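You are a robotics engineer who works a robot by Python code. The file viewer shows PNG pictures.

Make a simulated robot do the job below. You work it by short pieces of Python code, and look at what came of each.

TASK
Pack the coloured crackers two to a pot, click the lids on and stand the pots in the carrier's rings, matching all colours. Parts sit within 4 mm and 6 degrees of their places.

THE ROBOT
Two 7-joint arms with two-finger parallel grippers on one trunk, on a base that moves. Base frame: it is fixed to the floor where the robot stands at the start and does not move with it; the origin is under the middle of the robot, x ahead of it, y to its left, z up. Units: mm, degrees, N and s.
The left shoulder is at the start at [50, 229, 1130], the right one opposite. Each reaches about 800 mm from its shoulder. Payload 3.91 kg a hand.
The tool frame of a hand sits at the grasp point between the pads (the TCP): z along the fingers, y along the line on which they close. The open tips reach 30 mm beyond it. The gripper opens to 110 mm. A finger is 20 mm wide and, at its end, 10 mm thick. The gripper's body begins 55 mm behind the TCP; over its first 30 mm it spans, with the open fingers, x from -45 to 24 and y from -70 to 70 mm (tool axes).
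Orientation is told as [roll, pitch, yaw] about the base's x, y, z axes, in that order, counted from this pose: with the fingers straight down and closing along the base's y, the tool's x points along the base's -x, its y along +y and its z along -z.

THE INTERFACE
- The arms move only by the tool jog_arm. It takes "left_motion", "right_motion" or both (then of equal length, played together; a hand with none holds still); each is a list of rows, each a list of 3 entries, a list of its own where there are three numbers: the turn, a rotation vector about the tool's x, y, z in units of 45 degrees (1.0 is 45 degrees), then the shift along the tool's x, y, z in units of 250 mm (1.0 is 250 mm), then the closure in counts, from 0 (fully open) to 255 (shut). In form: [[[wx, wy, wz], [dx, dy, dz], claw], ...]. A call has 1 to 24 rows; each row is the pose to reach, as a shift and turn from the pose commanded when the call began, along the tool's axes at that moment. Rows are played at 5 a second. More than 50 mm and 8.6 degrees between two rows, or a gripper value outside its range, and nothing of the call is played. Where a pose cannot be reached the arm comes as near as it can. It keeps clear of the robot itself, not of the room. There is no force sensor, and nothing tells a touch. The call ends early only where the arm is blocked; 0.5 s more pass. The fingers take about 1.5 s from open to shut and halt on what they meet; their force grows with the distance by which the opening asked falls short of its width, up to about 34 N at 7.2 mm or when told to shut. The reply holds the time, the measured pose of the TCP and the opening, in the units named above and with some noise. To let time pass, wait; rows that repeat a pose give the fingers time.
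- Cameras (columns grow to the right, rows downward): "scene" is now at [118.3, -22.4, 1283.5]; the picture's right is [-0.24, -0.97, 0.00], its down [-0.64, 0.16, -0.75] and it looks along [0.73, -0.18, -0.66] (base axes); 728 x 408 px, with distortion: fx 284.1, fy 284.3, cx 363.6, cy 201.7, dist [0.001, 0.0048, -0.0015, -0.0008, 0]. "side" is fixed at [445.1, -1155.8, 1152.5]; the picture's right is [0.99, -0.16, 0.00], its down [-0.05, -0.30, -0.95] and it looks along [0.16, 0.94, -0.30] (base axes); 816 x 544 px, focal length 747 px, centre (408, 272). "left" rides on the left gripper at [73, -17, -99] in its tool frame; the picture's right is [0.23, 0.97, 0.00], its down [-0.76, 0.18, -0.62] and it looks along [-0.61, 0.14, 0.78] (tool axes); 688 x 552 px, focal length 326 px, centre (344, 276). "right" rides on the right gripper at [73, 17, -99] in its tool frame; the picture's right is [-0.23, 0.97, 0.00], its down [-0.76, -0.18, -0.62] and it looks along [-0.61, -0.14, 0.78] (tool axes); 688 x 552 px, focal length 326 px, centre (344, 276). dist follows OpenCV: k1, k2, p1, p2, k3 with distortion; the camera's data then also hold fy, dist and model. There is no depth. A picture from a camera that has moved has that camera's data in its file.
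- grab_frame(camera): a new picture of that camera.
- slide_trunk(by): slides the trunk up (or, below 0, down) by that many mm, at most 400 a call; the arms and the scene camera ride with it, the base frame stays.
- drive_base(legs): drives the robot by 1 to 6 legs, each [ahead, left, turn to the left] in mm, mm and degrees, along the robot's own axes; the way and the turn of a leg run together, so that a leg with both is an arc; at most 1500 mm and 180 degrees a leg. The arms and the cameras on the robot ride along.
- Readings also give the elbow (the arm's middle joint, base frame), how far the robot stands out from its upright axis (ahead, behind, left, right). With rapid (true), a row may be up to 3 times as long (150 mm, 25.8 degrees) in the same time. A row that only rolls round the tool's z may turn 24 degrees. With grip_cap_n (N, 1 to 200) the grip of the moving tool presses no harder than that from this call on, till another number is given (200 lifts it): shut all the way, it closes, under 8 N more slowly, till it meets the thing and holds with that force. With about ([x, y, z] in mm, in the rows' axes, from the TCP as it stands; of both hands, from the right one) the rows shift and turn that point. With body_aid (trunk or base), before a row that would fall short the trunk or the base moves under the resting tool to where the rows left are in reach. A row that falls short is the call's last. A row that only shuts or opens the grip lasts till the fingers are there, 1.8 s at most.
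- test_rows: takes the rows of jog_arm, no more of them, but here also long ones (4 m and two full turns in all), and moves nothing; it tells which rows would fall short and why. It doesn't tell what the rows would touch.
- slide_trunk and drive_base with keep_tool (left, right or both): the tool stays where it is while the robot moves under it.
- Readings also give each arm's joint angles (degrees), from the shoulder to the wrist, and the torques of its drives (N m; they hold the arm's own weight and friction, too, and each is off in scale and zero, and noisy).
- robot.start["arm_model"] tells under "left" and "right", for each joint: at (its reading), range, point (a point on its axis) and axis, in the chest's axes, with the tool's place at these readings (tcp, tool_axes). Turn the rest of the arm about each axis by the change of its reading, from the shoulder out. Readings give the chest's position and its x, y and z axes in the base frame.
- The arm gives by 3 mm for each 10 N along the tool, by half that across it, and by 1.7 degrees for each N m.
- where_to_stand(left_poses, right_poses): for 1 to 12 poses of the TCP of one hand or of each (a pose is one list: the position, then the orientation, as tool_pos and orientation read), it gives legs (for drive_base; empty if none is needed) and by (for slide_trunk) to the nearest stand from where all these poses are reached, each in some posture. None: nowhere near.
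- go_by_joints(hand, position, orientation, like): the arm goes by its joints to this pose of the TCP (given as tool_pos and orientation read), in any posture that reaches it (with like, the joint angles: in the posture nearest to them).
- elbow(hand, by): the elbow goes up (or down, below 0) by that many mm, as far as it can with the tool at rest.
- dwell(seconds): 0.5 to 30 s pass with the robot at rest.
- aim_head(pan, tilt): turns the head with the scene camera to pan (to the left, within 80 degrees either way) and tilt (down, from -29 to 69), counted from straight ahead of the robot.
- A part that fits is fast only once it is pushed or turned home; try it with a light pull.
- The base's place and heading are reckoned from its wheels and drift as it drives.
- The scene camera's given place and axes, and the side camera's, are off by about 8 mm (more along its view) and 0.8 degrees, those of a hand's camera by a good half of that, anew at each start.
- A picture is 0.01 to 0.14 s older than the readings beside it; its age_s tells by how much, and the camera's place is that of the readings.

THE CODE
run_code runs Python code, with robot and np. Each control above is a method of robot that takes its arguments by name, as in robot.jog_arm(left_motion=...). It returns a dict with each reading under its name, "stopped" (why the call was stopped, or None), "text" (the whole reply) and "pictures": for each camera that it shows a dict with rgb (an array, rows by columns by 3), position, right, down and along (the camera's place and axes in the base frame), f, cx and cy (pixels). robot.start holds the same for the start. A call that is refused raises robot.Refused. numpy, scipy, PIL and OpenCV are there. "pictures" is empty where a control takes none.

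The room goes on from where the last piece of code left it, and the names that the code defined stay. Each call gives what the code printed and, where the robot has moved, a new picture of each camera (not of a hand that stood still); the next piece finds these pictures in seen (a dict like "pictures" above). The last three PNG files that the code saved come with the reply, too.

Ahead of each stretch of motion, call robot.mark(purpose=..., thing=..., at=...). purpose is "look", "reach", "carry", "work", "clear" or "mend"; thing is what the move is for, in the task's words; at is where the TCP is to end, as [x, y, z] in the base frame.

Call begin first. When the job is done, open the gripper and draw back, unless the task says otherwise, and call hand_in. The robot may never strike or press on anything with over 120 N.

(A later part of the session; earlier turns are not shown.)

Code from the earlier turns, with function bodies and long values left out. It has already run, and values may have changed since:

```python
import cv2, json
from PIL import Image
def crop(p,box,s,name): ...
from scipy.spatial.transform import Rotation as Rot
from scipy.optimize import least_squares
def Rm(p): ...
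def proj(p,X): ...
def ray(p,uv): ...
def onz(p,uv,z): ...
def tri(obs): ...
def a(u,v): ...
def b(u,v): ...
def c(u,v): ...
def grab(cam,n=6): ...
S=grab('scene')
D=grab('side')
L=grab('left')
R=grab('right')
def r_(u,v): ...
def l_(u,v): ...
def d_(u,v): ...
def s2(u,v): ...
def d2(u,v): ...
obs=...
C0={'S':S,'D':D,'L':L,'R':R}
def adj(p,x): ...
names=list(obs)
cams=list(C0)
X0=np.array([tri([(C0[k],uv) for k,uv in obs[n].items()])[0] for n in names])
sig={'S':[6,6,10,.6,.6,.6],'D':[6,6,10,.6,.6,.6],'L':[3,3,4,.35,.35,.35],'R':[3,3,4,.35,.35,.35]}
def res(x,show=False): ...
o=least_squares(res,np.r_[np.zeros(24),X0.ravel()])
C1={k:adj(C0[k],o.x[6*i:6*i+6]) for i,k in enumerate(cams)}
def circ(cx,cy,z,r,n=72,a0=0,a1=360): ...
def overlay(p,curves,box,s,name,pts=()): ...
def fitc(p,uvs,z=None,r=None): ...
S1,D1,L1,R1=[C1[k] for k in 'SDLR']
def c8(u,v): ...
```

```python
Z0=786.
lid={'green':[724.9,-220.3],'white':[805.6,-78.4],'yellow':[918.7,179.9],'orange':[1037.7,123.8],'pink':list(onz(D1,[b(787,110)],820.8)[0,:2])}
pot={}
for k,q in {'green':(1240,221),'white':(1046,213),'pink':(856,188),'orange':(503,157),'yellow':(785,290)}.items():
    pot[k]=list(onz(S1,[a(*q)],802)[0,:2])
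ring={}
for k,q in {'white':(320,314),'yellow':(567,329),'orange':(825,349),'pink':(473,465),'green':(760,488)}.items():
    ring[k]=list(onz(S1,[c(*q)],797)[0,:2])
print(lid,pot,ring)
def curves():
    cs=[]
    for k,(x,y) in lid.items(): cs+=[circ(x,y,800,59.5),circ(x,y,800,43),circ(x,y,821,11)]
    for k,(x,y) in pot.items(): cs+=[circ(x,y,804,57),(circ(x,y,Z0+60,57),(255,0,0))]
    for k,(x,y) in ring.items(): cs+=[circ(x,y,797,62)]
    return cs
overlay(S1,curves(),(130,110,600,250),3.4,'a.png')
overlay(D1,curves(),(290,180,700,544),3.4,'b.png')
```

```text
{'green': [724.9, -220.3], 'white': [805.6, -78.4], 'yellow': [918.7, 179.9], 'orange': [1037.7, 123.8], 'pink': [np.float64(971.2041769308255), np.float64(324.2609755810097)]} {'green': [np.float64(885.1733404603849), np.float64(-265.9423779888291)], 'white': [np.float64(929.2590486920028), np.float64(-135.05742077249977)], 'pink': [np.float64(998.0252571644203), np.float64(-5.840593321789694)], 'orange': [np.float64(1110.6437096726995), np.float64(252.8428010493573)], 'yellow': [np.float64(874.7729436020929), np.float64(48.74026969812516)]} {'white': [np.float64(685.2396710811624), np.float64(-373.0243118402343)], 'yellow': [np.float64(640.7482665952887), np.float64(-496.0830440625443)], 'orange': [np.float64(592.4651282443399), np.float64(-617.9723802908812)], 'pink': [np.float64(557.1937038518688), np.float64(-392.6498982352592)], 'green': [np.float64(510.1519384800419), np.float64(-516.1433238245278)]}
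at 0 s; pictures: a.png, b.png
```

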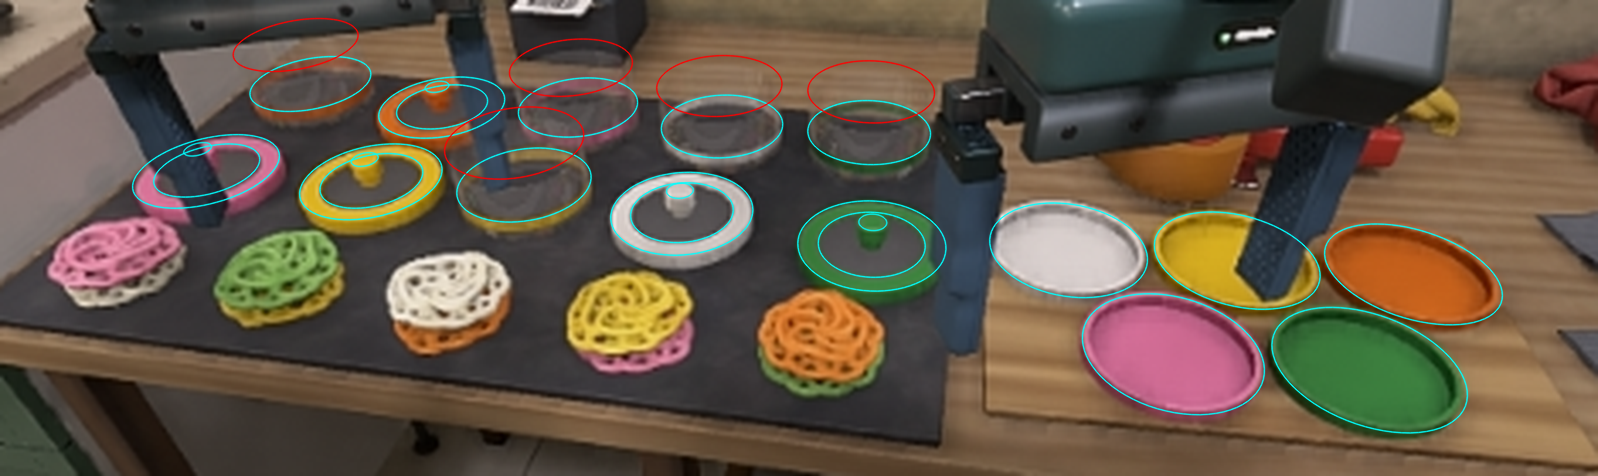

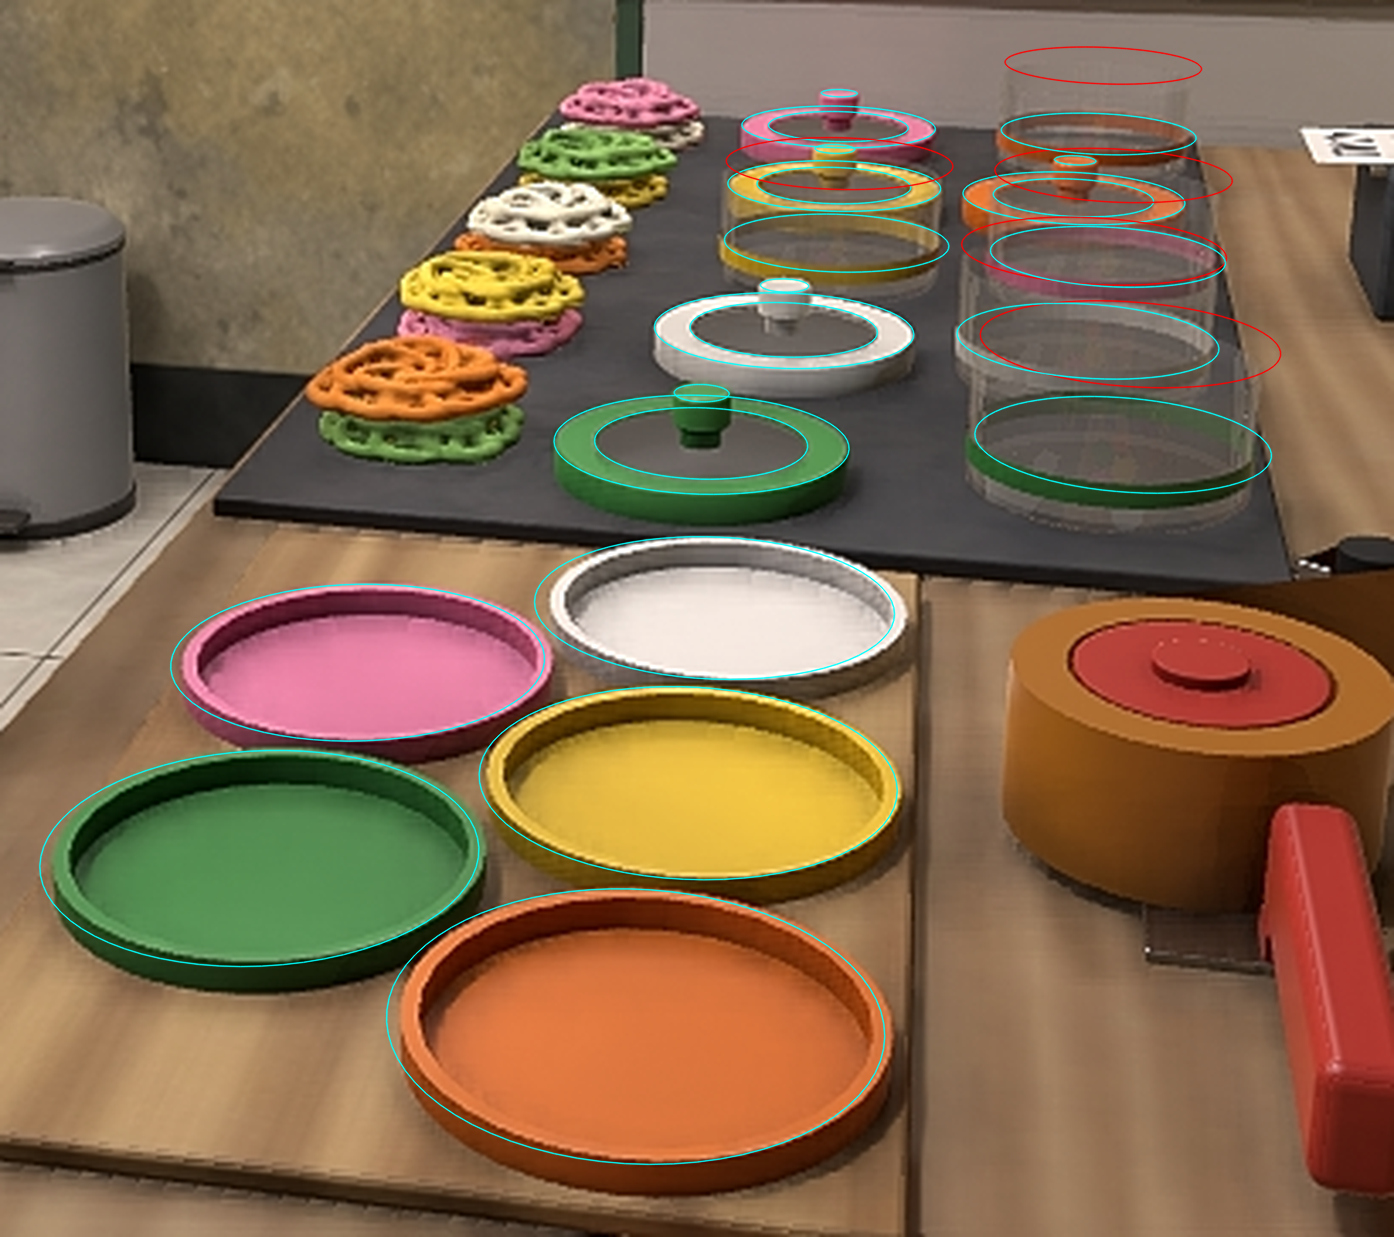

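```python
from scipy.ndimage import map_coordinates, gaussian_filter
HUE={'green':(38,80),'yellow':(19,32),'orange':(5,17),'pink':(155,175)}
def colmask(p,col):
    key='_m'+col
    if key not in p:
        h=cv2.cvtColor(p['rgb'],cv2.COLOR_RGB2HSV).astype(float)
        if col=='white': m=(h[...,1]<60)&(h[...,2]>105)
        else:
            lo,hi=HUE[col]; smin={'green':70,'yellow':140,'orange':165,'pink':55}[col]
            m=(h[...,0]>=lo)&(h[...,0]<=hi)&(h[...,1]>smin)&(h[...,2]>40)
        p[key]=m.astype(float)
    return p[key]
def samp(img,uv):
    if img.ndim==2: return map_coordinates(img,[uv[...,1],uv[...,0]],order=1,mode='nearest')
    return np.stack([samp(img[...,i],uv) for i in range(3)],-1)
def cpts(c,t): return np.stack([c[0]+c[3]*np.cos(t),c[1]+c[3]*np.sin(t),c[2]+0*t],1)
def find_edges(p,c,part,side,col,search=3.,n=60,ming=8):
    # c=(x,y,z,r); part near/far/all ; side: 'in','out','up','down' where the colour lies; returns t, uv, normal
    if '_f' not in p: p['_f']=p['rgb'].astype(float)
    az=np.arctan2(p['position'][1]-c[1],p['position'][0]-c[0])
    hw={'near':80,'far':80,'all':177}[part]
    t=az+(np.pi if part=='far' else 0)+np.radians(np.linspace(-hw,hw,n if part!='all' else 2*n))
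    X=cpts(c,t)
    if ((X-p['position'])@p['along']).min()<20: return t[:0],np.zeros((0,2)),np.zeros((0,2))
    uv=proj(p,X); tg=proj(p,cpts(c,t+.01))-uv; tg/=np.linalg.norm(tg,axis=1)[:,None]
    nr=np.stack([tg[:,1],-tg[:,0]],1)
    ref={'in':cpts((c[0],c[1],c[2],c[3]-1),t),'out':cpts((c[0],c[1],c[2],c[3]+1),t),'up':X+[0,0,1],'down':X-[0,0,1]}[side]
    nr*=np.sign(((proj(p,ref)-uv)*nr).sum(1))[:,None]   # points to the colour
    s=np.arange(-search,search+.01,.125)
    Q=uv[:,None]+s[None,:,None]*nr[:,None]
    N=nr[:,None]
    A=samp(p['_f'],Q+.7*N);B=samp(p['_f'],Q-.7*N)
    g=np.linalg.norm(A-B,axis=2)
    m=colmask(p,col)
    gate=(samp(m,Q+1.3*N)>.45)&(samp(m,Q-2.*N)<.55)
    gg=g*gate*np.exp(-.5*(s/(1.2*search))**2)
    i=gg.argmax(1); ar=np.arange(len(t))
    w=np.clip(g-.6*g[ar,i][:,None],0,None)*(np.abs(s[None]-s[i][:,None])<=1.25)
    so=(w*s).sum(1)/(w.sum(1)+1e-9)
    H,W=m.shape
    ok=(gg[ar,i]>ming)&(np.abs(so)<search-.3)&(uv[:,0]>3)&(uv[:,0]<W-4)&(uv[:,1]>3)&(uv[:,1]<H-4)
    return t[ok],(uv+so[:,None]*nr)[ok],nr[ok]
G=dict(z0=786.,Rl=59.5,Ri=43.,hl=14.,Rb=56.5,hb0=8.,hb1=16.,Rr=62.,hr=11.,zb=786.,Rk=11.,hk=35.)
def model(kind,xy,G,z=None):
    x,y=xy; z0=G['z0'] if z is None else z
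    if kind=='lid': return [((x,y,z0+G['hl'],G['Rl']),'far','in'),((x,y,z0,G['Rl']),'near','in'),((x,y,z0+G['hl'],G['Ri']),'all','out')]
    if kind=='pot': return [((x,y,z0+G['hb1'],G['Rb']),'near','down'),((x,y,z0+G['hb0'],G['Rb']),'near','up'),((x,y,z0+G['hb1'],G['Rb']),'far','down'),((x,y,z0+G['hb0'],G['Rb']),'far','up')]
    if kind=='ring': return [((x,y,G['zb']+G['hr'],G['Rr']),'far','in'),((x,y,G['zb'],G['Rr']),'near','in')]
OB={}
for k in lid: OB['lid',k]=np.array(lid[k]); OB['pot',k]=np.array(pot[k])-[2,0]; OB['ring',k]=np.array(ring[k])+[2.5,0]
gk=['z0','Rl','Ri','hl','Rb','hb0','hb1','Rr','hr','zb']
xc=o.x[:24].copy(); Xp=o.x[24:].copy()
for it,sr in enumerate((4,3,2,2)):
    Cs={k:adj(C0[k],xc[6*i:6*i+6]) for i,k in enumerate(cams)}
    E=[]
    for k in cams:
        for ob,xy in OB.items():
            for j,(cc,part,side) in enumerate(model(ob[0],xy,G)):
                t,uv,nr=find_edges(Cs[k],cc,part,side,ob[1],sr,n=30)
                if len(t)>3: E.append((k,ob,j,t,uv,nr))
    keys=list(OB)
    def rs(x):
        Cs={k:adj(C0[k],x[6*i:6*i+6]) for i,k in enumerate(cams)}
        g=dict(G); g.update(zip(gk,x[24:24+len(gk)])); xy=dict(zip(keys,x[24+len(gk):24+len(gk)+30].reshape(-1,2)))
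        r=[((proj(Cs[k],cpts(model(ob[0],xy[ob],g)[j][0],t))-uv)*nr).sum(1)/.8 for k,ob,j,t,uv,nr in E]
        xp=x[24+len(gk)+30:]
        return np.concatenate(r+[res(np.r_[x[:24],xp]),[(g['z0']-xp[4*3+2])/.3,(g['zb']-xp[6*3+2])/.3]])
    oo=least_squares(rs,np.r_[xc,[G[k] for k in gk],np.ravel([OB[k] for k in keys]),Xp],loss='soft_l1',f_scale=1.,max_nfev=15)
    xc=oo.x[:24]; G.update(zip(gk,oo.x[24:24+len(gk)])); OB=dict(zip(keys,oo.x[24+len(gk):24+len(gk)+30].reshape(-1,2))); Xp=oo.x[24+len(gk)+30:]
    print(it,len(oo.fun),np.median(np.abs(oo.fun)),{k:round(float(v),1) for k,v in G.items()})
print(xc.reshape(4,6).round(2)); print({k:v.round(1).tolist() for k,v in OB.items()}); print(dict(zip(names,Xp.reshape(-1,3).round(1).tolist())))
C1={k:adj(C0[k],xc[6*i:6*i+6]) for i,k in enumerate(cams)}; S1,D1,L1,R1=[C1[k] for k in 'SDLR']
def allc(OB): return [circ(*cc) for ob,xy in OB.items() for cc,_,_ in model(ob[0],xy,G)]
overlay(D1,allc(OB)+[(circ(*OB['pot',k],G['z0']+50,G['Rb']),(255,0,0)) for k in lid],(420,180,700,350),5.6,'b.png')
```

```text
0 2948 0.28324772787138663 {'z0': 788.9, 'Rl': 58.9, 'Ri': 42.9, 'hl': 13.0, 'Rb': 55.5, 'hb0': 10.4, 'hb1': 20.5, 'Rr': 61.0, 'hr': 9.0, 'zb': 790.0, 'Rk': 11.0, 'hk': 35.0}
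1 2946 0.28086990009012835 {'z0': 789.2, 'Rl': 58.9, 'Ri': 42.9, 'hl': 13.0, 'Rb': 55.6, 'hb0': 10.8, 'hb1': 20.9, 'Rr': 61.0, 'hr': 8.5, 'zb': 790.8, 'Rk': 11.0, 'hk': 35.0}
2 2817 0.2470862009445716 {'z0': 789.2, 'Rl': 58.9, 'Ri': 42.9, 'hl': 13.1, 'Rb': 55.6, 'hb0': 10.9, 'hb1': 21.0, 'Rr': 61.2, 'hr': 8.4, 'zb': 790.9, 'Rk': 11.0, 'hk': 35.0}
3 2813 0.24752710584662366 {'z0': 789.4, 'Rl': 58.9, 'Ri': 42.9, 'hl': 13.1, 'Rb': 55.6, 'hb0': 11.0, 'hb1': 21.1, 'Rr': 61.3, 'hr': 8.6, 'zb': 790.9, 'Rk': 11.0, 'hk': 35.0}
[[-9.58 -4.82 12.13  0.04  0.47  0.17]
 [ 4.17  1.43 -5.66 -0.59  0.1  -0.64]
 [-1.43 -1.93 -5.84  0.17  0.3  -0.15]
 [ 1.66 -0.67  0.18  0.02  0.27  0.23]]
{('lid', 'green'): [724.4, -221.7], ('pot', 'green'): [880.0, -266.0], ('ring', 'green'): [513.2, -518.0], ('lid', 'white'): [804.4, -79.5], ('pot', 'white'): [926.0, -135.9], ('ring', 'white'): [690.4, -375.9], ('lid', 'yellow'): [916.1, 178.7], ('pot', 'yellow'): [868.7, 47.4], ('ring', 'yellow'): [643.2, -498.2], ('lid', 'orange'): [1035.3, 122.8], ('pot', 'orange'): [1102.2, 249.9], ('ring', 'orange'): [596.1, -620.8], ('lid', 'pink'): [966.6, 320.7], ('pot', 'pink'): [991.2, -8.3], ('ring', 'pink'): [561.0, -399.3]}
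{'gk': [723.3, -221.4, 824.0], 'wk': [804.2, -79.4, 824.0], 'yk': [916.1, 178.7, 824.1], 'ok': [1034.9, 122.5, 824.0], 'm1': [527.1, -209.6, 789.2], 'm2': [902.6, -371.8, 789.3], 'b1': [406.2, -617.2, 789.4], 'b2': [543.0, -249.2, 789.4], 'b3': [774.1, -339.2, 789.3], 'st1': [636.4, 168.1, -14.8], 'st2': [552.8, 193.1, -14.9]}
at 0 s; pictures: b.png
```

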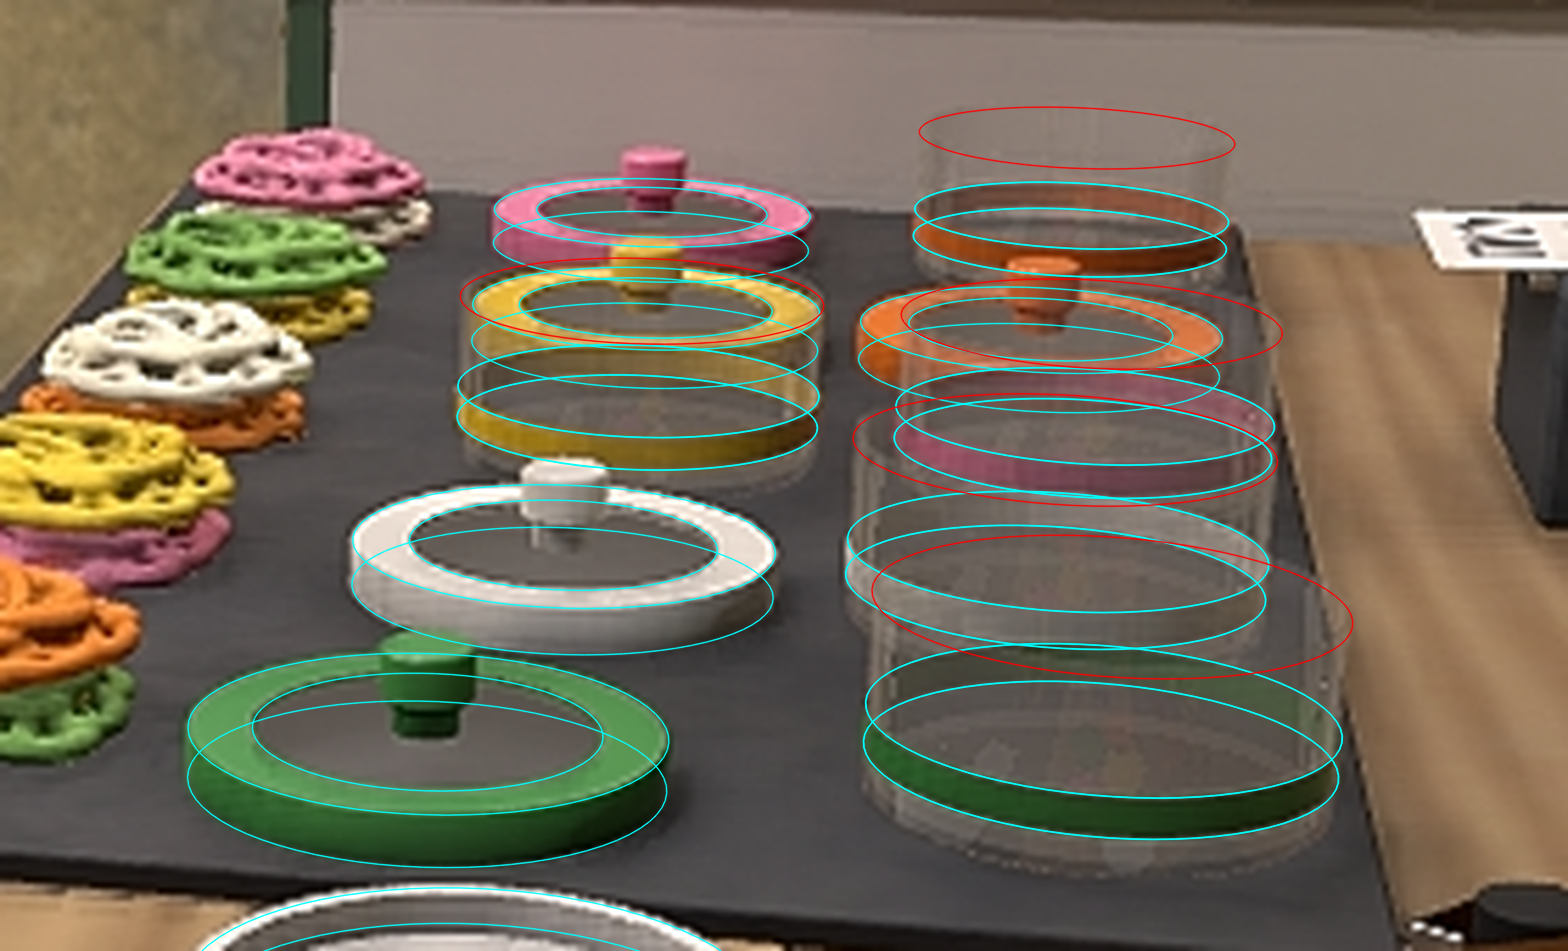

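```python
stack_cols=[('pink','white'),('green','yellow'),('white','orange'),('yellow','pink'),('orange','green')]
topS=[a(243,378),a(458,400),a(685,427),a(922,458),a(1177,490)]
topD=[b(541,122),b(503,181),b(447,254),b(379,338),b(291,448)]
CR={}
for i in range(5):
    X,e=tri([(S1,topS[i]),(D1,topD[i])]); print(i,X,e); CR[i,1]=X
cs=[]
for i in range(5):
    x,y,z=CR[i,1]; cs+=[circ(x,y,z-2,42),(circ(x,y,G['z0']+5,42),(255,0,0))]
overlay(D1,cs,(370,195,510,325),10,'a.png')
overlay(L1,cs,(40,90,500,380),3.4,'b.png')
crop(D,(370,240,480,325),13,'c.png')
```

```text
0 [843.3 361.  814.6] [array([-0.1, -0.4]), array([-0.2,  0.5])]
1 [791.8 234.9 813.9] [array([-0.1, -0.4]), array([-0.2,  0.4])]
2 [735.  106.3 813.2] [array([-0. , -0.2]), array([-0.1,  0.2])]
3 [677.6 -21.2 813. ] [array([-0.1, -0.5]), array([-0.4,  0.6])]
4 [ 619.  -151.4  812.5] [array([-0.1, -0.4]), array([-0.4,  0.5])]
at 0 s; pictures: a.png, b.png, c.png
```

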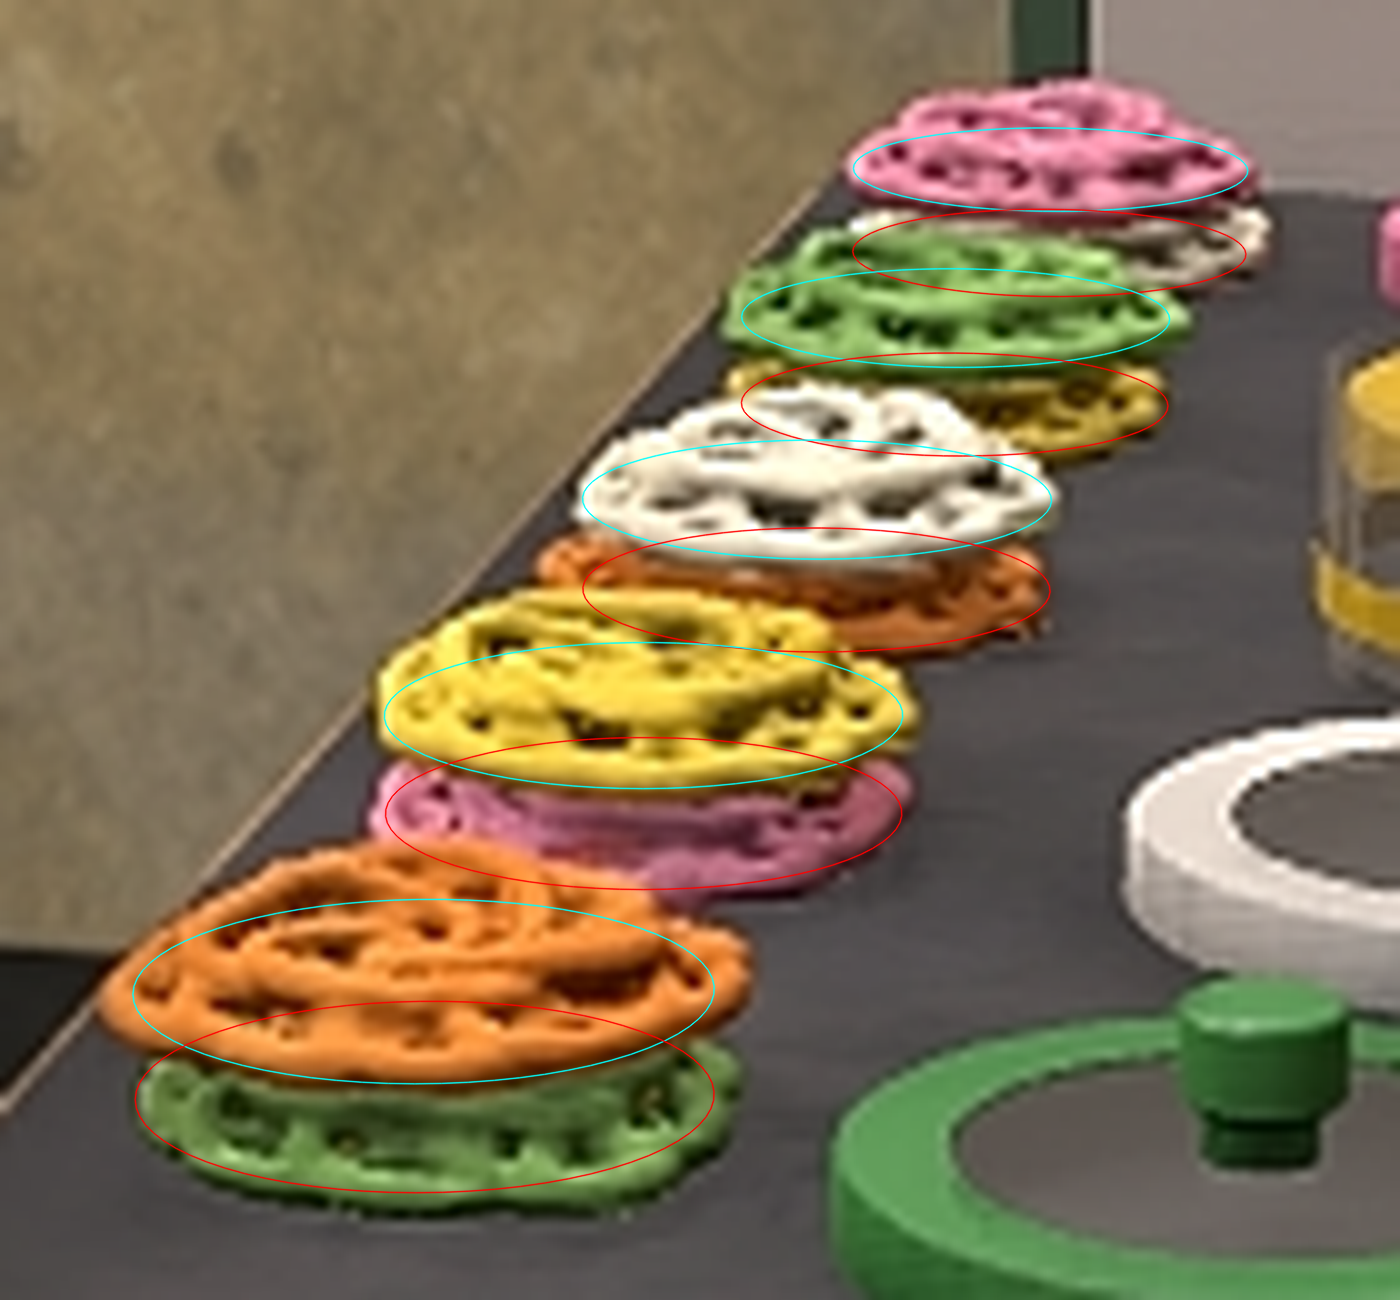

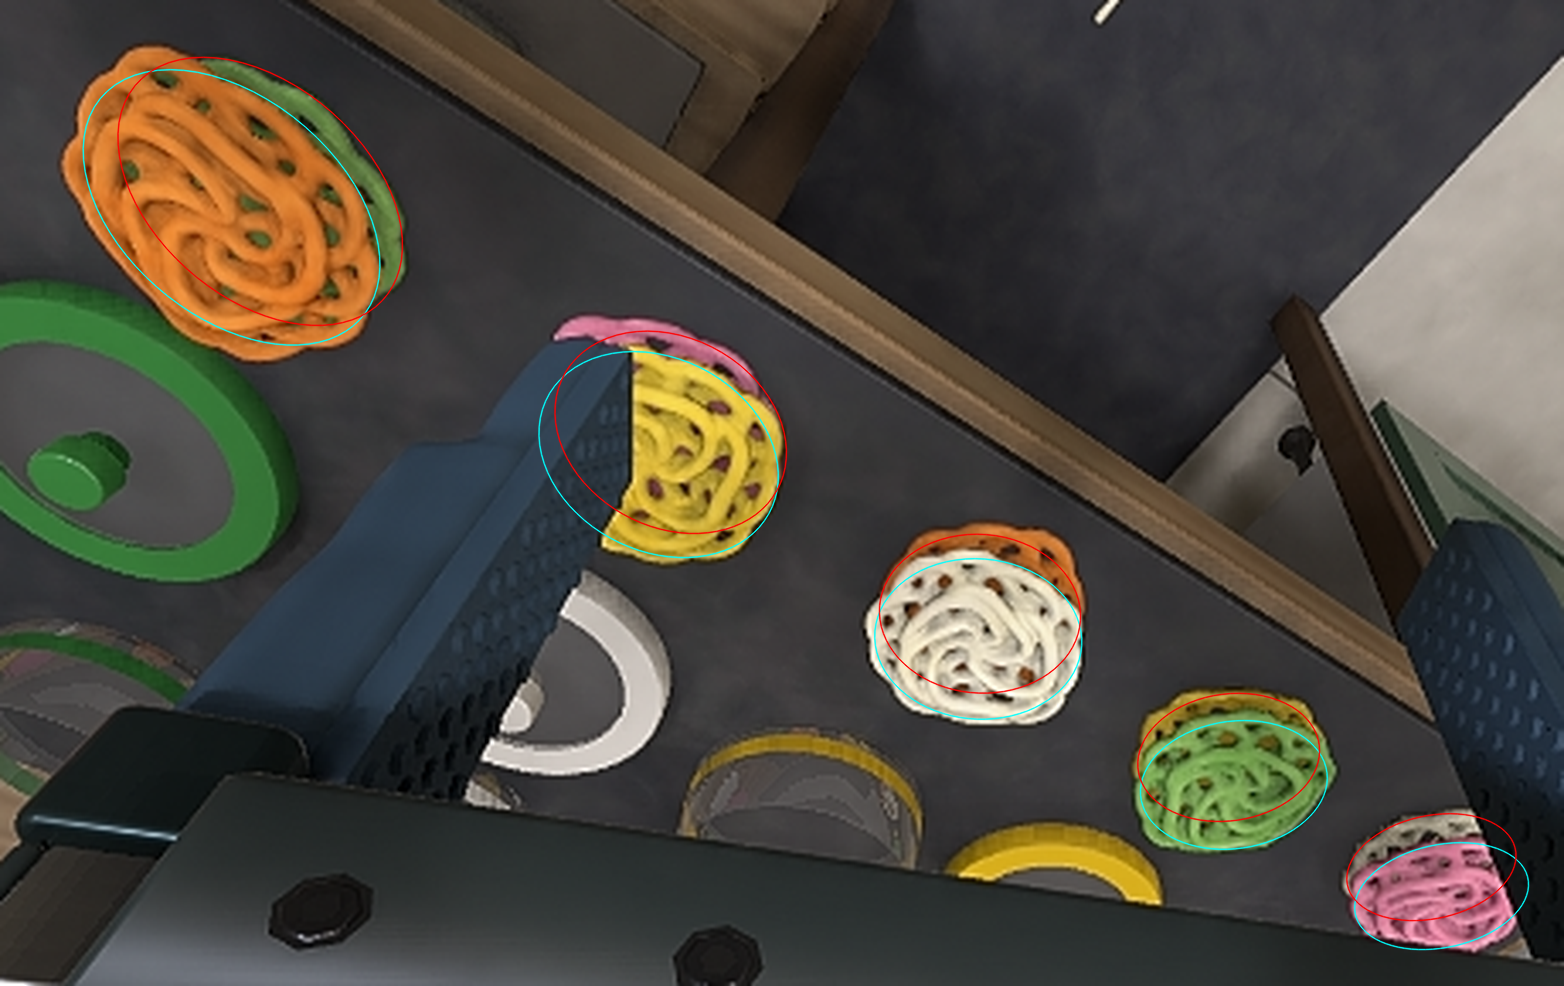

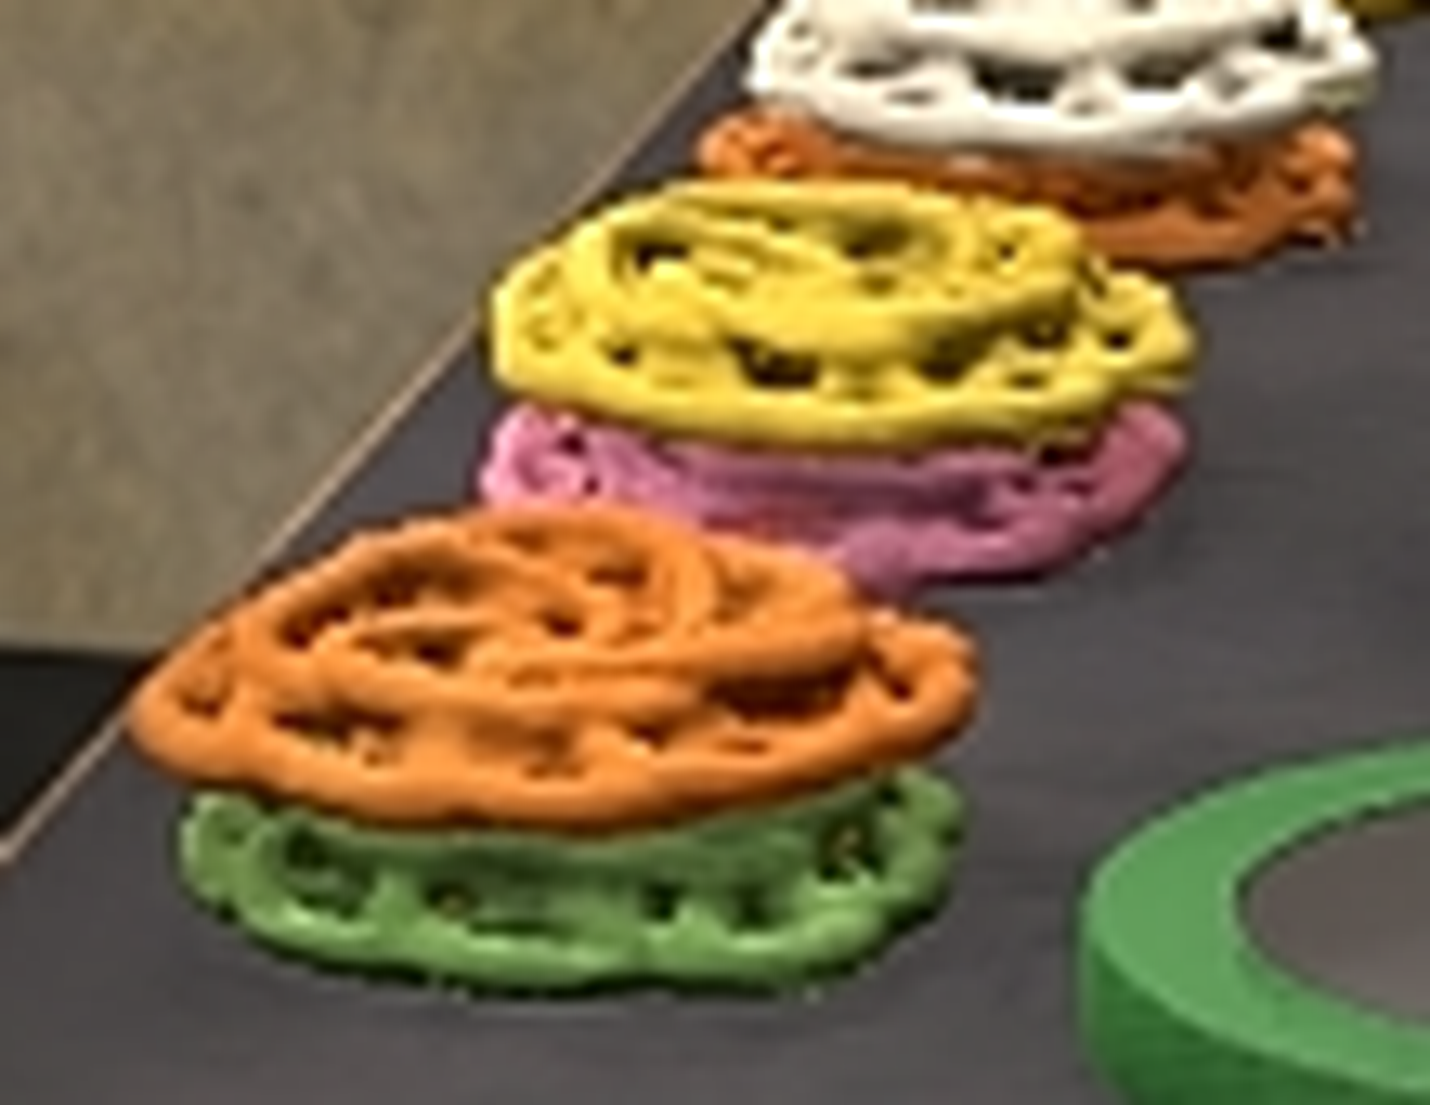

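```python
m1=np.array([527.1,-209.6]); m2=np.array([902.6,-371.8])
U=(m2-m1)/np.linalg.norm(m2-m1); V=np.array([-U[1],U[0]]); TH=np.degrees(np.arctan2(U[1],U[0])); print(TH)
def uv_(xy): return np.array([(np.array(xy[:2])-m1)@U,(np.array(xy[:2])-m1)@V])
def xy_(u,v): return m1+u*U+v*V
for k,v in OB.items(): print(k,uv_(v).round())
for k,v in CR.items(): print(k,uv_(v).round())
def wts(l=None,r=None):
    kw={}
    if l: kw['left_poses']=l
    if r: kw['right_poses']=r
    try:
        o=robot.where_to_stand(**kw); return o
    except robot.Refused as e: return {'text':str(e)}
def pose(xy,z,yaw=TH,pitch=0): return [float(xy[0]),float(xy[1]),float(z),0,float(pitch),float(yaw)]
for k in ('green','white','pink','orange'):
    o_=wts(l=[pose(OB['pot',k],860)]); print(k,'L',o_['text'])
    o_=wts(r=[pose(OB['pot',k],860)]); print(k,'R',o_['text'])
```

```text
-23.36228704030578
('lid', 'green') [186.  67.]
('pot', 'green') [346.  88.]
('ring', 'green') [ 109. -289.]
('lid', 'white') [203. 229.]
('pot', 'white') [337. 226.]
('ring', 'white') [216. -88.]
('lid', 'yellow') [203. 511.]
('pot', 'yellow') [212. 371.]
('ring', 'yellow') [ 221. -219.]
('lid', 'orange') [335. 507.]
('pot', 'orange') [346. 650.]
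('ring', 'orange') [ 226. -350.]
('lid', 'pink') [193. 661.]
('pot', 'pink') [346. 369.]
('ring', 'pink') [ 106. -161.]
(0, 1) [ 64. 649.]
(1, 1) [ 67. 513.]
(2, 1) [ 66. 372.]
(3, 1) [ 63. 233.]
(4, 1) [61. 90.]
green L legs: [[225.0, 0.0, 0.0], [0.0, 0.0, -90.0]]
by: 0.0
green R legs: [[300.0, 75.0, 0.0], [0.0, 0.0, 15.0]]
by: -100.0
white L legs: [[225.0, -75.0, 0.0], [0.0, 0.0, -60.0]]
by: -100.0
white R legs: [[300.0, 75.0, 0.0], [0.0, 0.0, 30.0]]
by: 0.0
pink L legs: [[300.0, 75.0, 0.0], [0.0, 0.0, -60.0]]
by: -100.0
pink R legs: [[525.0, 300.0, 0.0]]
by: 0.0
orange L legs: [[525.0, 300.0, 0.0], [0.0, 0.0, -30.0]]
by: 0.0
orange R legs: [[525.0, 375.0, 0.0], [0.0, 0.0, 15.0]]
by: 0.0
at 0 s; pictures: scene, side
```

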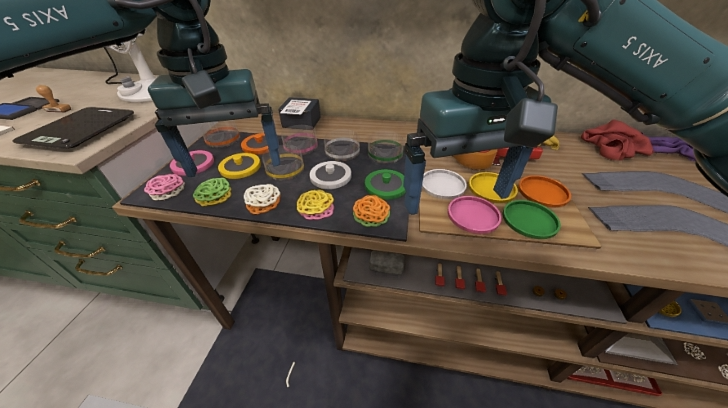

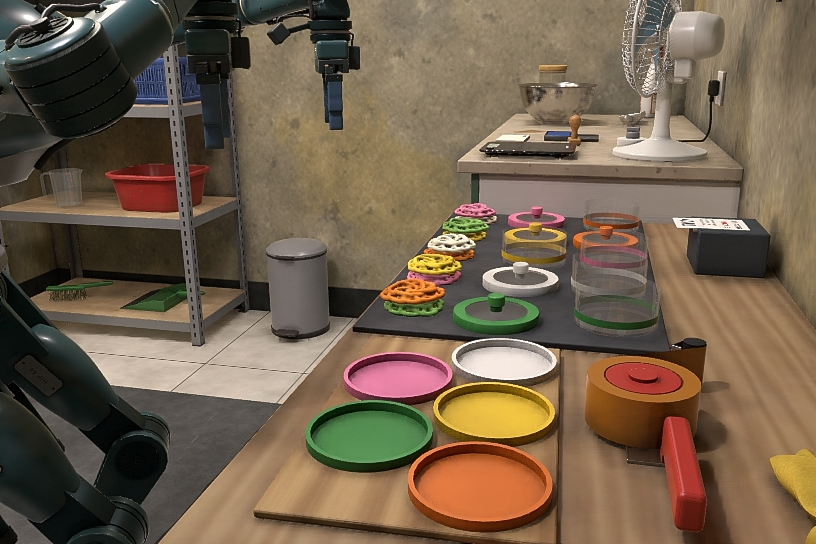

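```python
for n,q in {'post foot':s2(748,768),'left leg foot':s2(507,722),'left leg foot b':s2(497,722),'floor mat corner':s2(563,591),'cab foot':s2(447,680)}.items():
    X=onz(S1,[q],0)[0]; print(n,X.round(),uv_(X).round())
for n,q in {'table corner':s2(250,456),'edge':s2(900,540),'edge2':s2(1590,640)}.items():
    X=onz(S1,[q],784)[0]; print(n,X.round(),uv_(X).round())
for n,q in {'post foot L':l_(888,168),'post foot L2':l_(915,195),'leg foot L':l_(1255,478)}.items():
    X=onz(L1,[q],0)[0]; print(n,X.round(),uv_(X).round())
for n,q in {'post foot R':(413,128),'leg foot R':(549,160)}.items():
    X=onz(R1,[q],0)[0]; print(n,X.round(),uv_(X).round())
print('cab top corner',*[ (X.round(),uv_(X).round()) for X in [tri([(S1,s2(170,366)),(D1,d2(916,321))])[0]]])
for y in (-200,-100,0,100,200):
    for q in (d2(338,880),d2(298,1050)):
        d=ray(D1,q)[0]; X=D1['position']+d*(y-D1['position'][1])/d[1]; print(y,X.round(),end=' ')
    print()
im=D['rgb'][220:544,0:260].astype(float); im=(255*(im/255)**.55).astype(np.uint8); crop(im,(0,0,260,324),4,'a.png')
```

```text
post foot [639. -29.   0.] [ 31. 210.]
left leg foot [847. 437.   0.] [ 37. 720.]
left leg foot b [851. 457.   0.] [ 34. 740.]
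floor mat corner [1154.  338.    0.] [358. 751.]
cab foot [974. 573.   0.] [100. 896.]
table corner [811. 483. 784.] [-14. 749.]
edge [ 510. -210.  784.] [-15.  -8.]
edge2 [ 261. -753.  784.] [ -29. -605.]
post foot L [627. -48.   0.] [ 28. 188.]
post foot L2 [645. -18.   0.] [ 32. 223.]
leg foot L [853. 433.   0.] [ 44. 719.]
post foot R [631. -23.   0.] [ 21. 212.]
leg foot R [847. 435.   0.] [ 38. 719.]
cab top corner (array([839., 508., 899.]), array([  1., 783.]))
-200 [ 268. -200.  637.] -200 [ 228. -200.  506.] 
-100 [ 250. -100.  584.] -100 [ 205. -100.  439.] 
0 [231.   0. 530.] 0 [182.   0. 372.] 
100 [212. 100. 476.] 100 [159. 100. 304.] 
200 [194. 200. 423.] 200 [136. 200. 237.]
at 0 s; pictures: a.png
```

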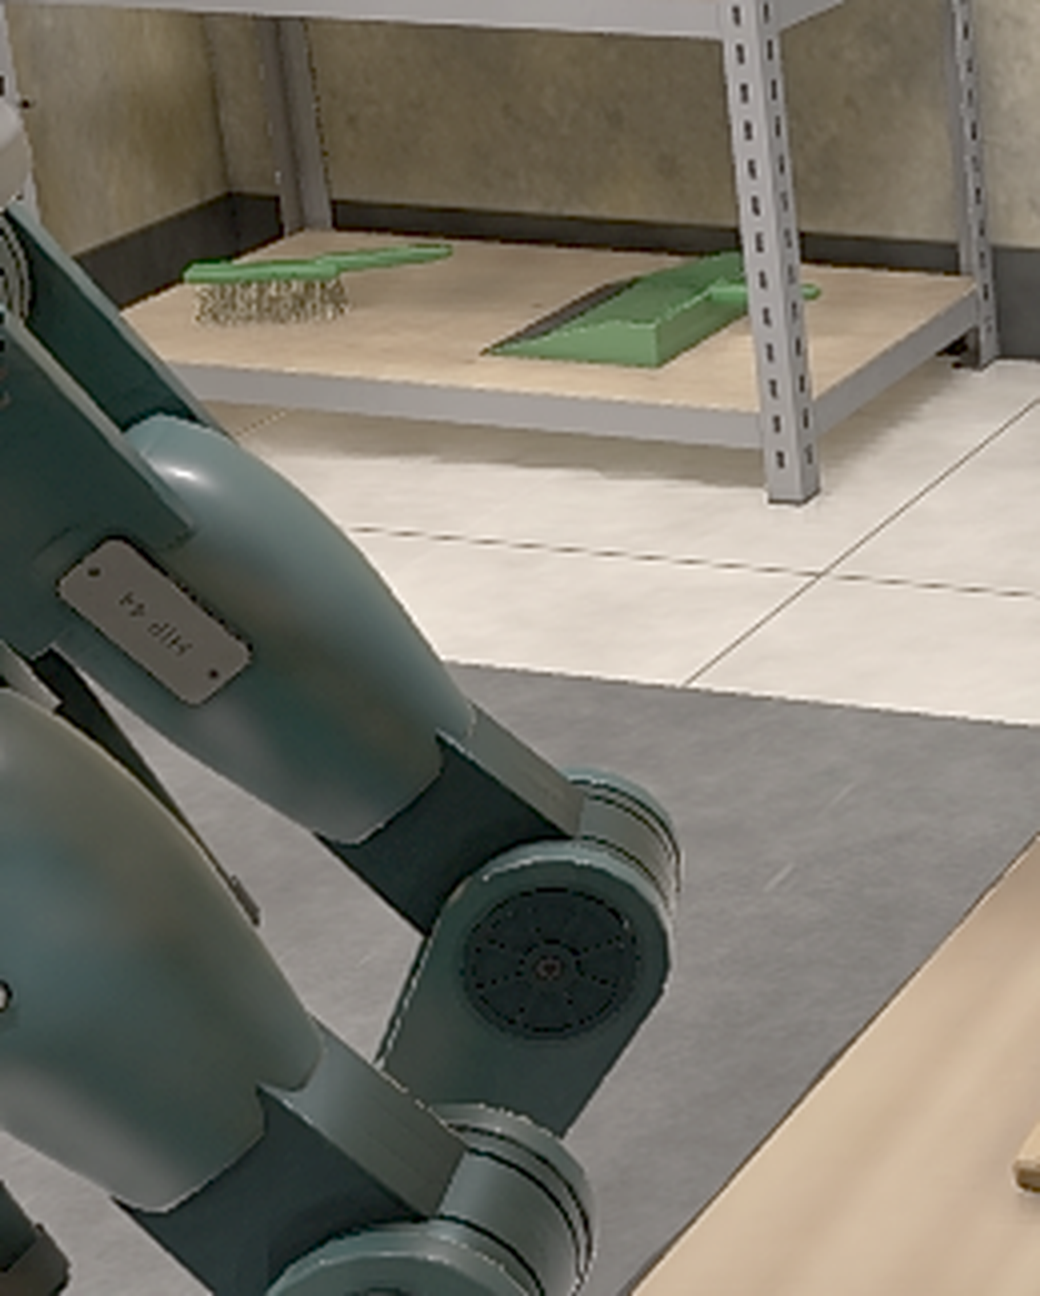

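```python
robot.mark(purpose='look',thing='own base and the room under the table',at=[527,86,1056])
o_=robot.aim_head(pan=0,tilt=69); print(o_['text'])
Sd=robot.grab_frame(camera='scene')['pictures']['scene']
print({a:b for a,b in Sd.items() if a!='rgb'})
im=(255*(Sd['rgb']/255.)**.55).astype(np.uint8); crop(im,(0,0,728,408),2.2,'a.png')
```

```text
time_s: 1.3
left_tool_pos: [527.2, 85.9, 1056.1]
left_orientation: [0.1, -0.1, -0.1]
left_gripper_width: 110.0
left_joint angles: [104.7, 19.8, -91.7, 73.4, -77.6, 97.1, -125.8]
left_joint torques: [14.57, 1.52, 4.18, -0.96, -0.04, 0.08, -0.03]
left_elbow: [339.4, 319.2, 1205.8]
right_tool_pos: [367.7, -196.0, 1068.8]
right_orientation: [-0.2, 0.0, 0.0]
right_gripper_width: 110.1
right_joint angles: [86.4, 48.1, -59.7, 119.0, -78.0, 115.2, -107.0]
right_joint torques: [10.63, 1.83, 4.51, 0.07, -0.04, -0.1, -0.19]
right_elbow: [271.6, -444.9, 1126.3]
trunk travel left (down, up): [-350.0, 153.0]
robot x, y, heading: [-2.2, -2.0, 0.2]
stands out: [576.0, 295.0, 378.0, 517.0]
chest position: [-0.2, -0.7, 1129.4]
chest axes: [[1.0, 0.0, 0.0], [0.0, 1.0, 0.0], [0.0, 0.0, 1.0]]
head pan, tilt: [-0.1, 68.7]
{'position': array([ 8.9100e+01, -1.0000e-01,  1.2468e+03]), 'right': array([-0.0016, -1.    ,  0.    ]), 'down': array([-0.9317,  0.0015, -0.3633]), 'along': array([ 3.633e-01, -6.000e-04, -9.317e-01]), 'f': 284.1, 'cx': 363.6, 'cy': 201.7, 'fy': 284.3, 'dist': array([ 0.001 ,  0.0048, -0.0015, -0.0008,  0.    ]), 'model': 'radial', 'age_s': 0.02}
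at 1 s; pictures: scene, side, a.png
```

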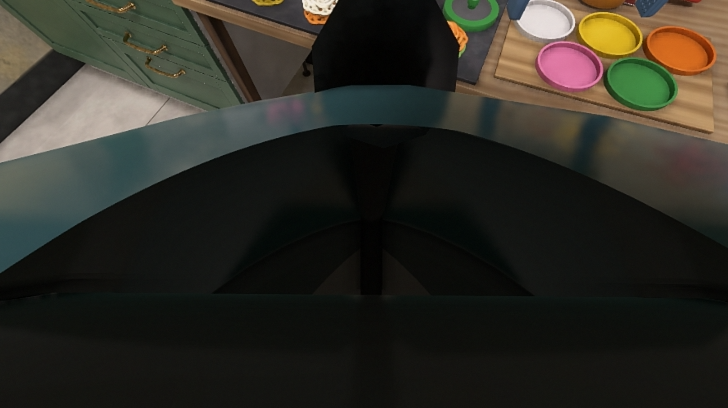

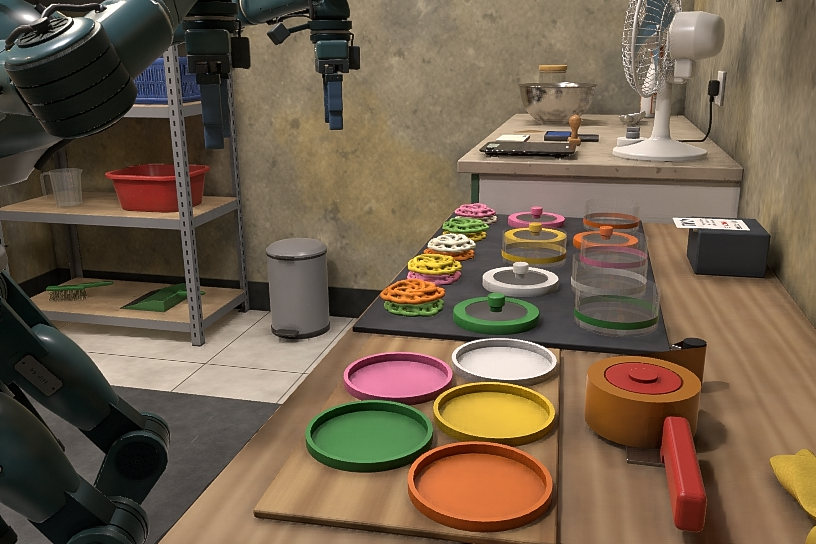

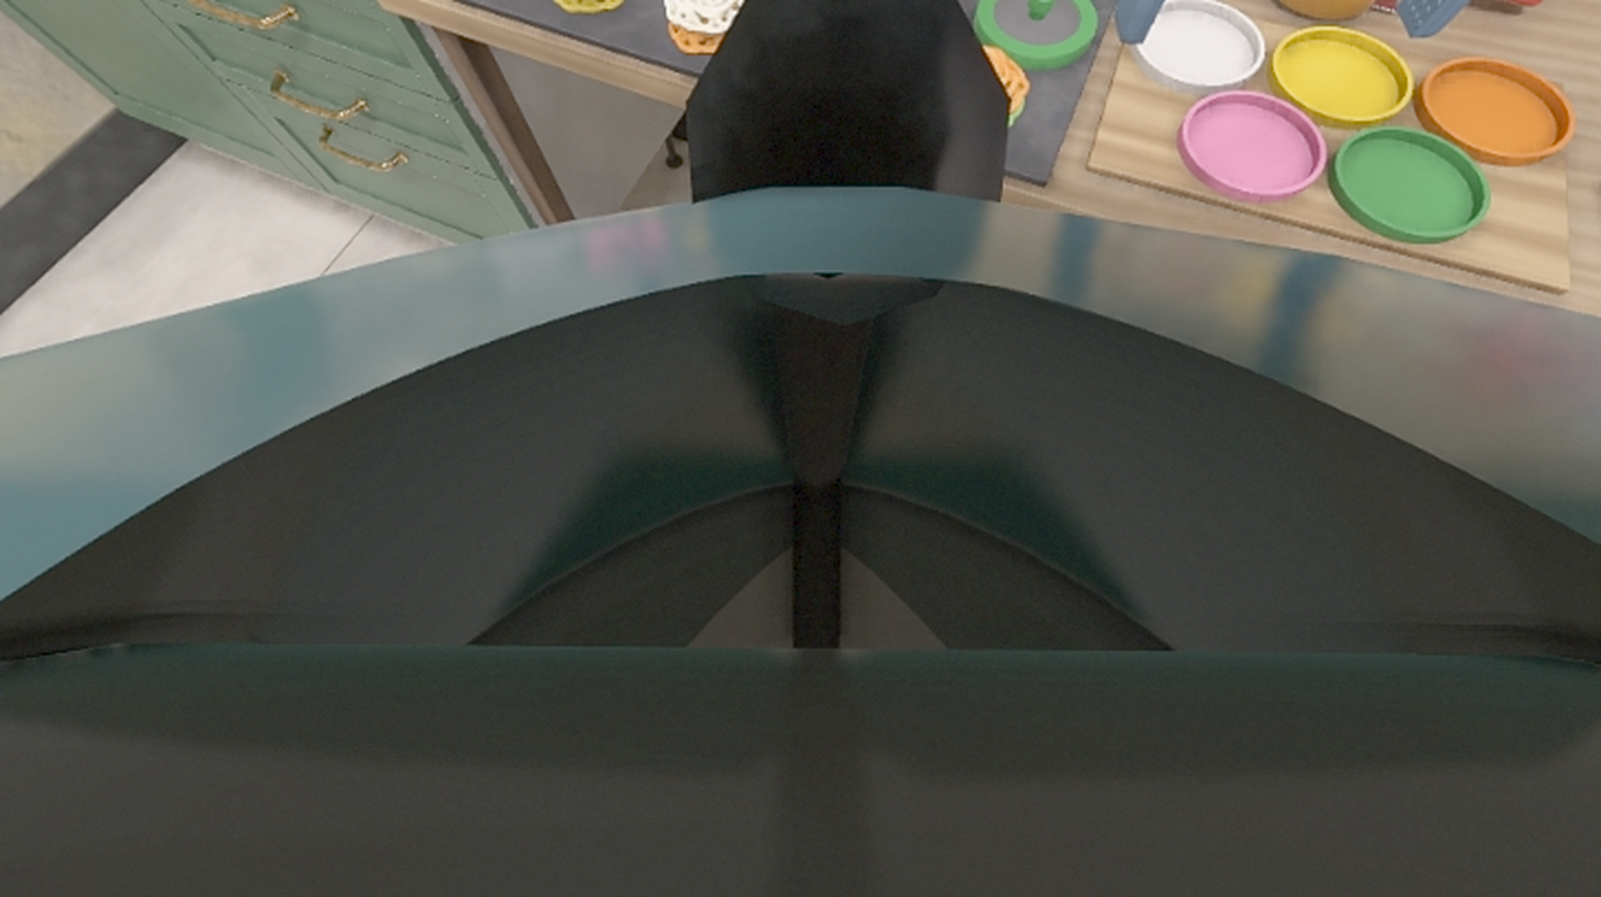

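```python
import time
def Rz(d): 
    c_,s_=np.cos(np.radians(d)),np.sin(np.radians(d)); return np.array([[c_,-s_,0],[s_,c_,0],[0,0,1]])
def probe(x,y,h):
    def w(px,py,yaw): 
        q=Rz(h)@[px,py,0]+[x,y,0]; return [q[0],q[1],960.,0,0,h+yaw]
    l=[w(50+570,229,0),w(50,229+570,60)]; r=[w(50+570,-229,0),w(50,-229-570,-60)]
    return wts(l,r)
t=time.time()
for s_ in [(0,0,0),(150,0,-30),(300,75,-30),(375,75,-30),(450,225,-30),(525,300,-30),(600,300,-30)]:
    o_=probe(*s_); print(s_,uv_(s_).round(),o_['text'].replace('\n',' '),round(time.time()-t,1))
```

```text
(0, 0, 0) [-567.  -17.] legs: [[75.0, 0.0, 0.0]] by: 0.0 0.2
(150, 0, -30) [-429.   43.] legs: [[150.0, 0.0, 0.0], [0.0, 0.0, -30.0]] by: 0.0 0.5
(300, 75, -30) [-321.  171.] legs: [[300.0, 75.0, 0.0], [0.0, 0.0, -30.0]] by: 0.0 0.7
(375, 75, -30) [-252.  201.] legs: None by: None 0.9
(450, 225, -30) [-243.  368.] legs: None by: None 1.2
(525, 300, -30) [-204.  467.] legs: [[525.0, 300.0, 0.0], [0.0, 0.0, -30.0]] by: 0.0 1.5
(600, 300, -30) [-135.  497.] legs: None by: None 1.7
at 1 s; pictures: scene, side
```

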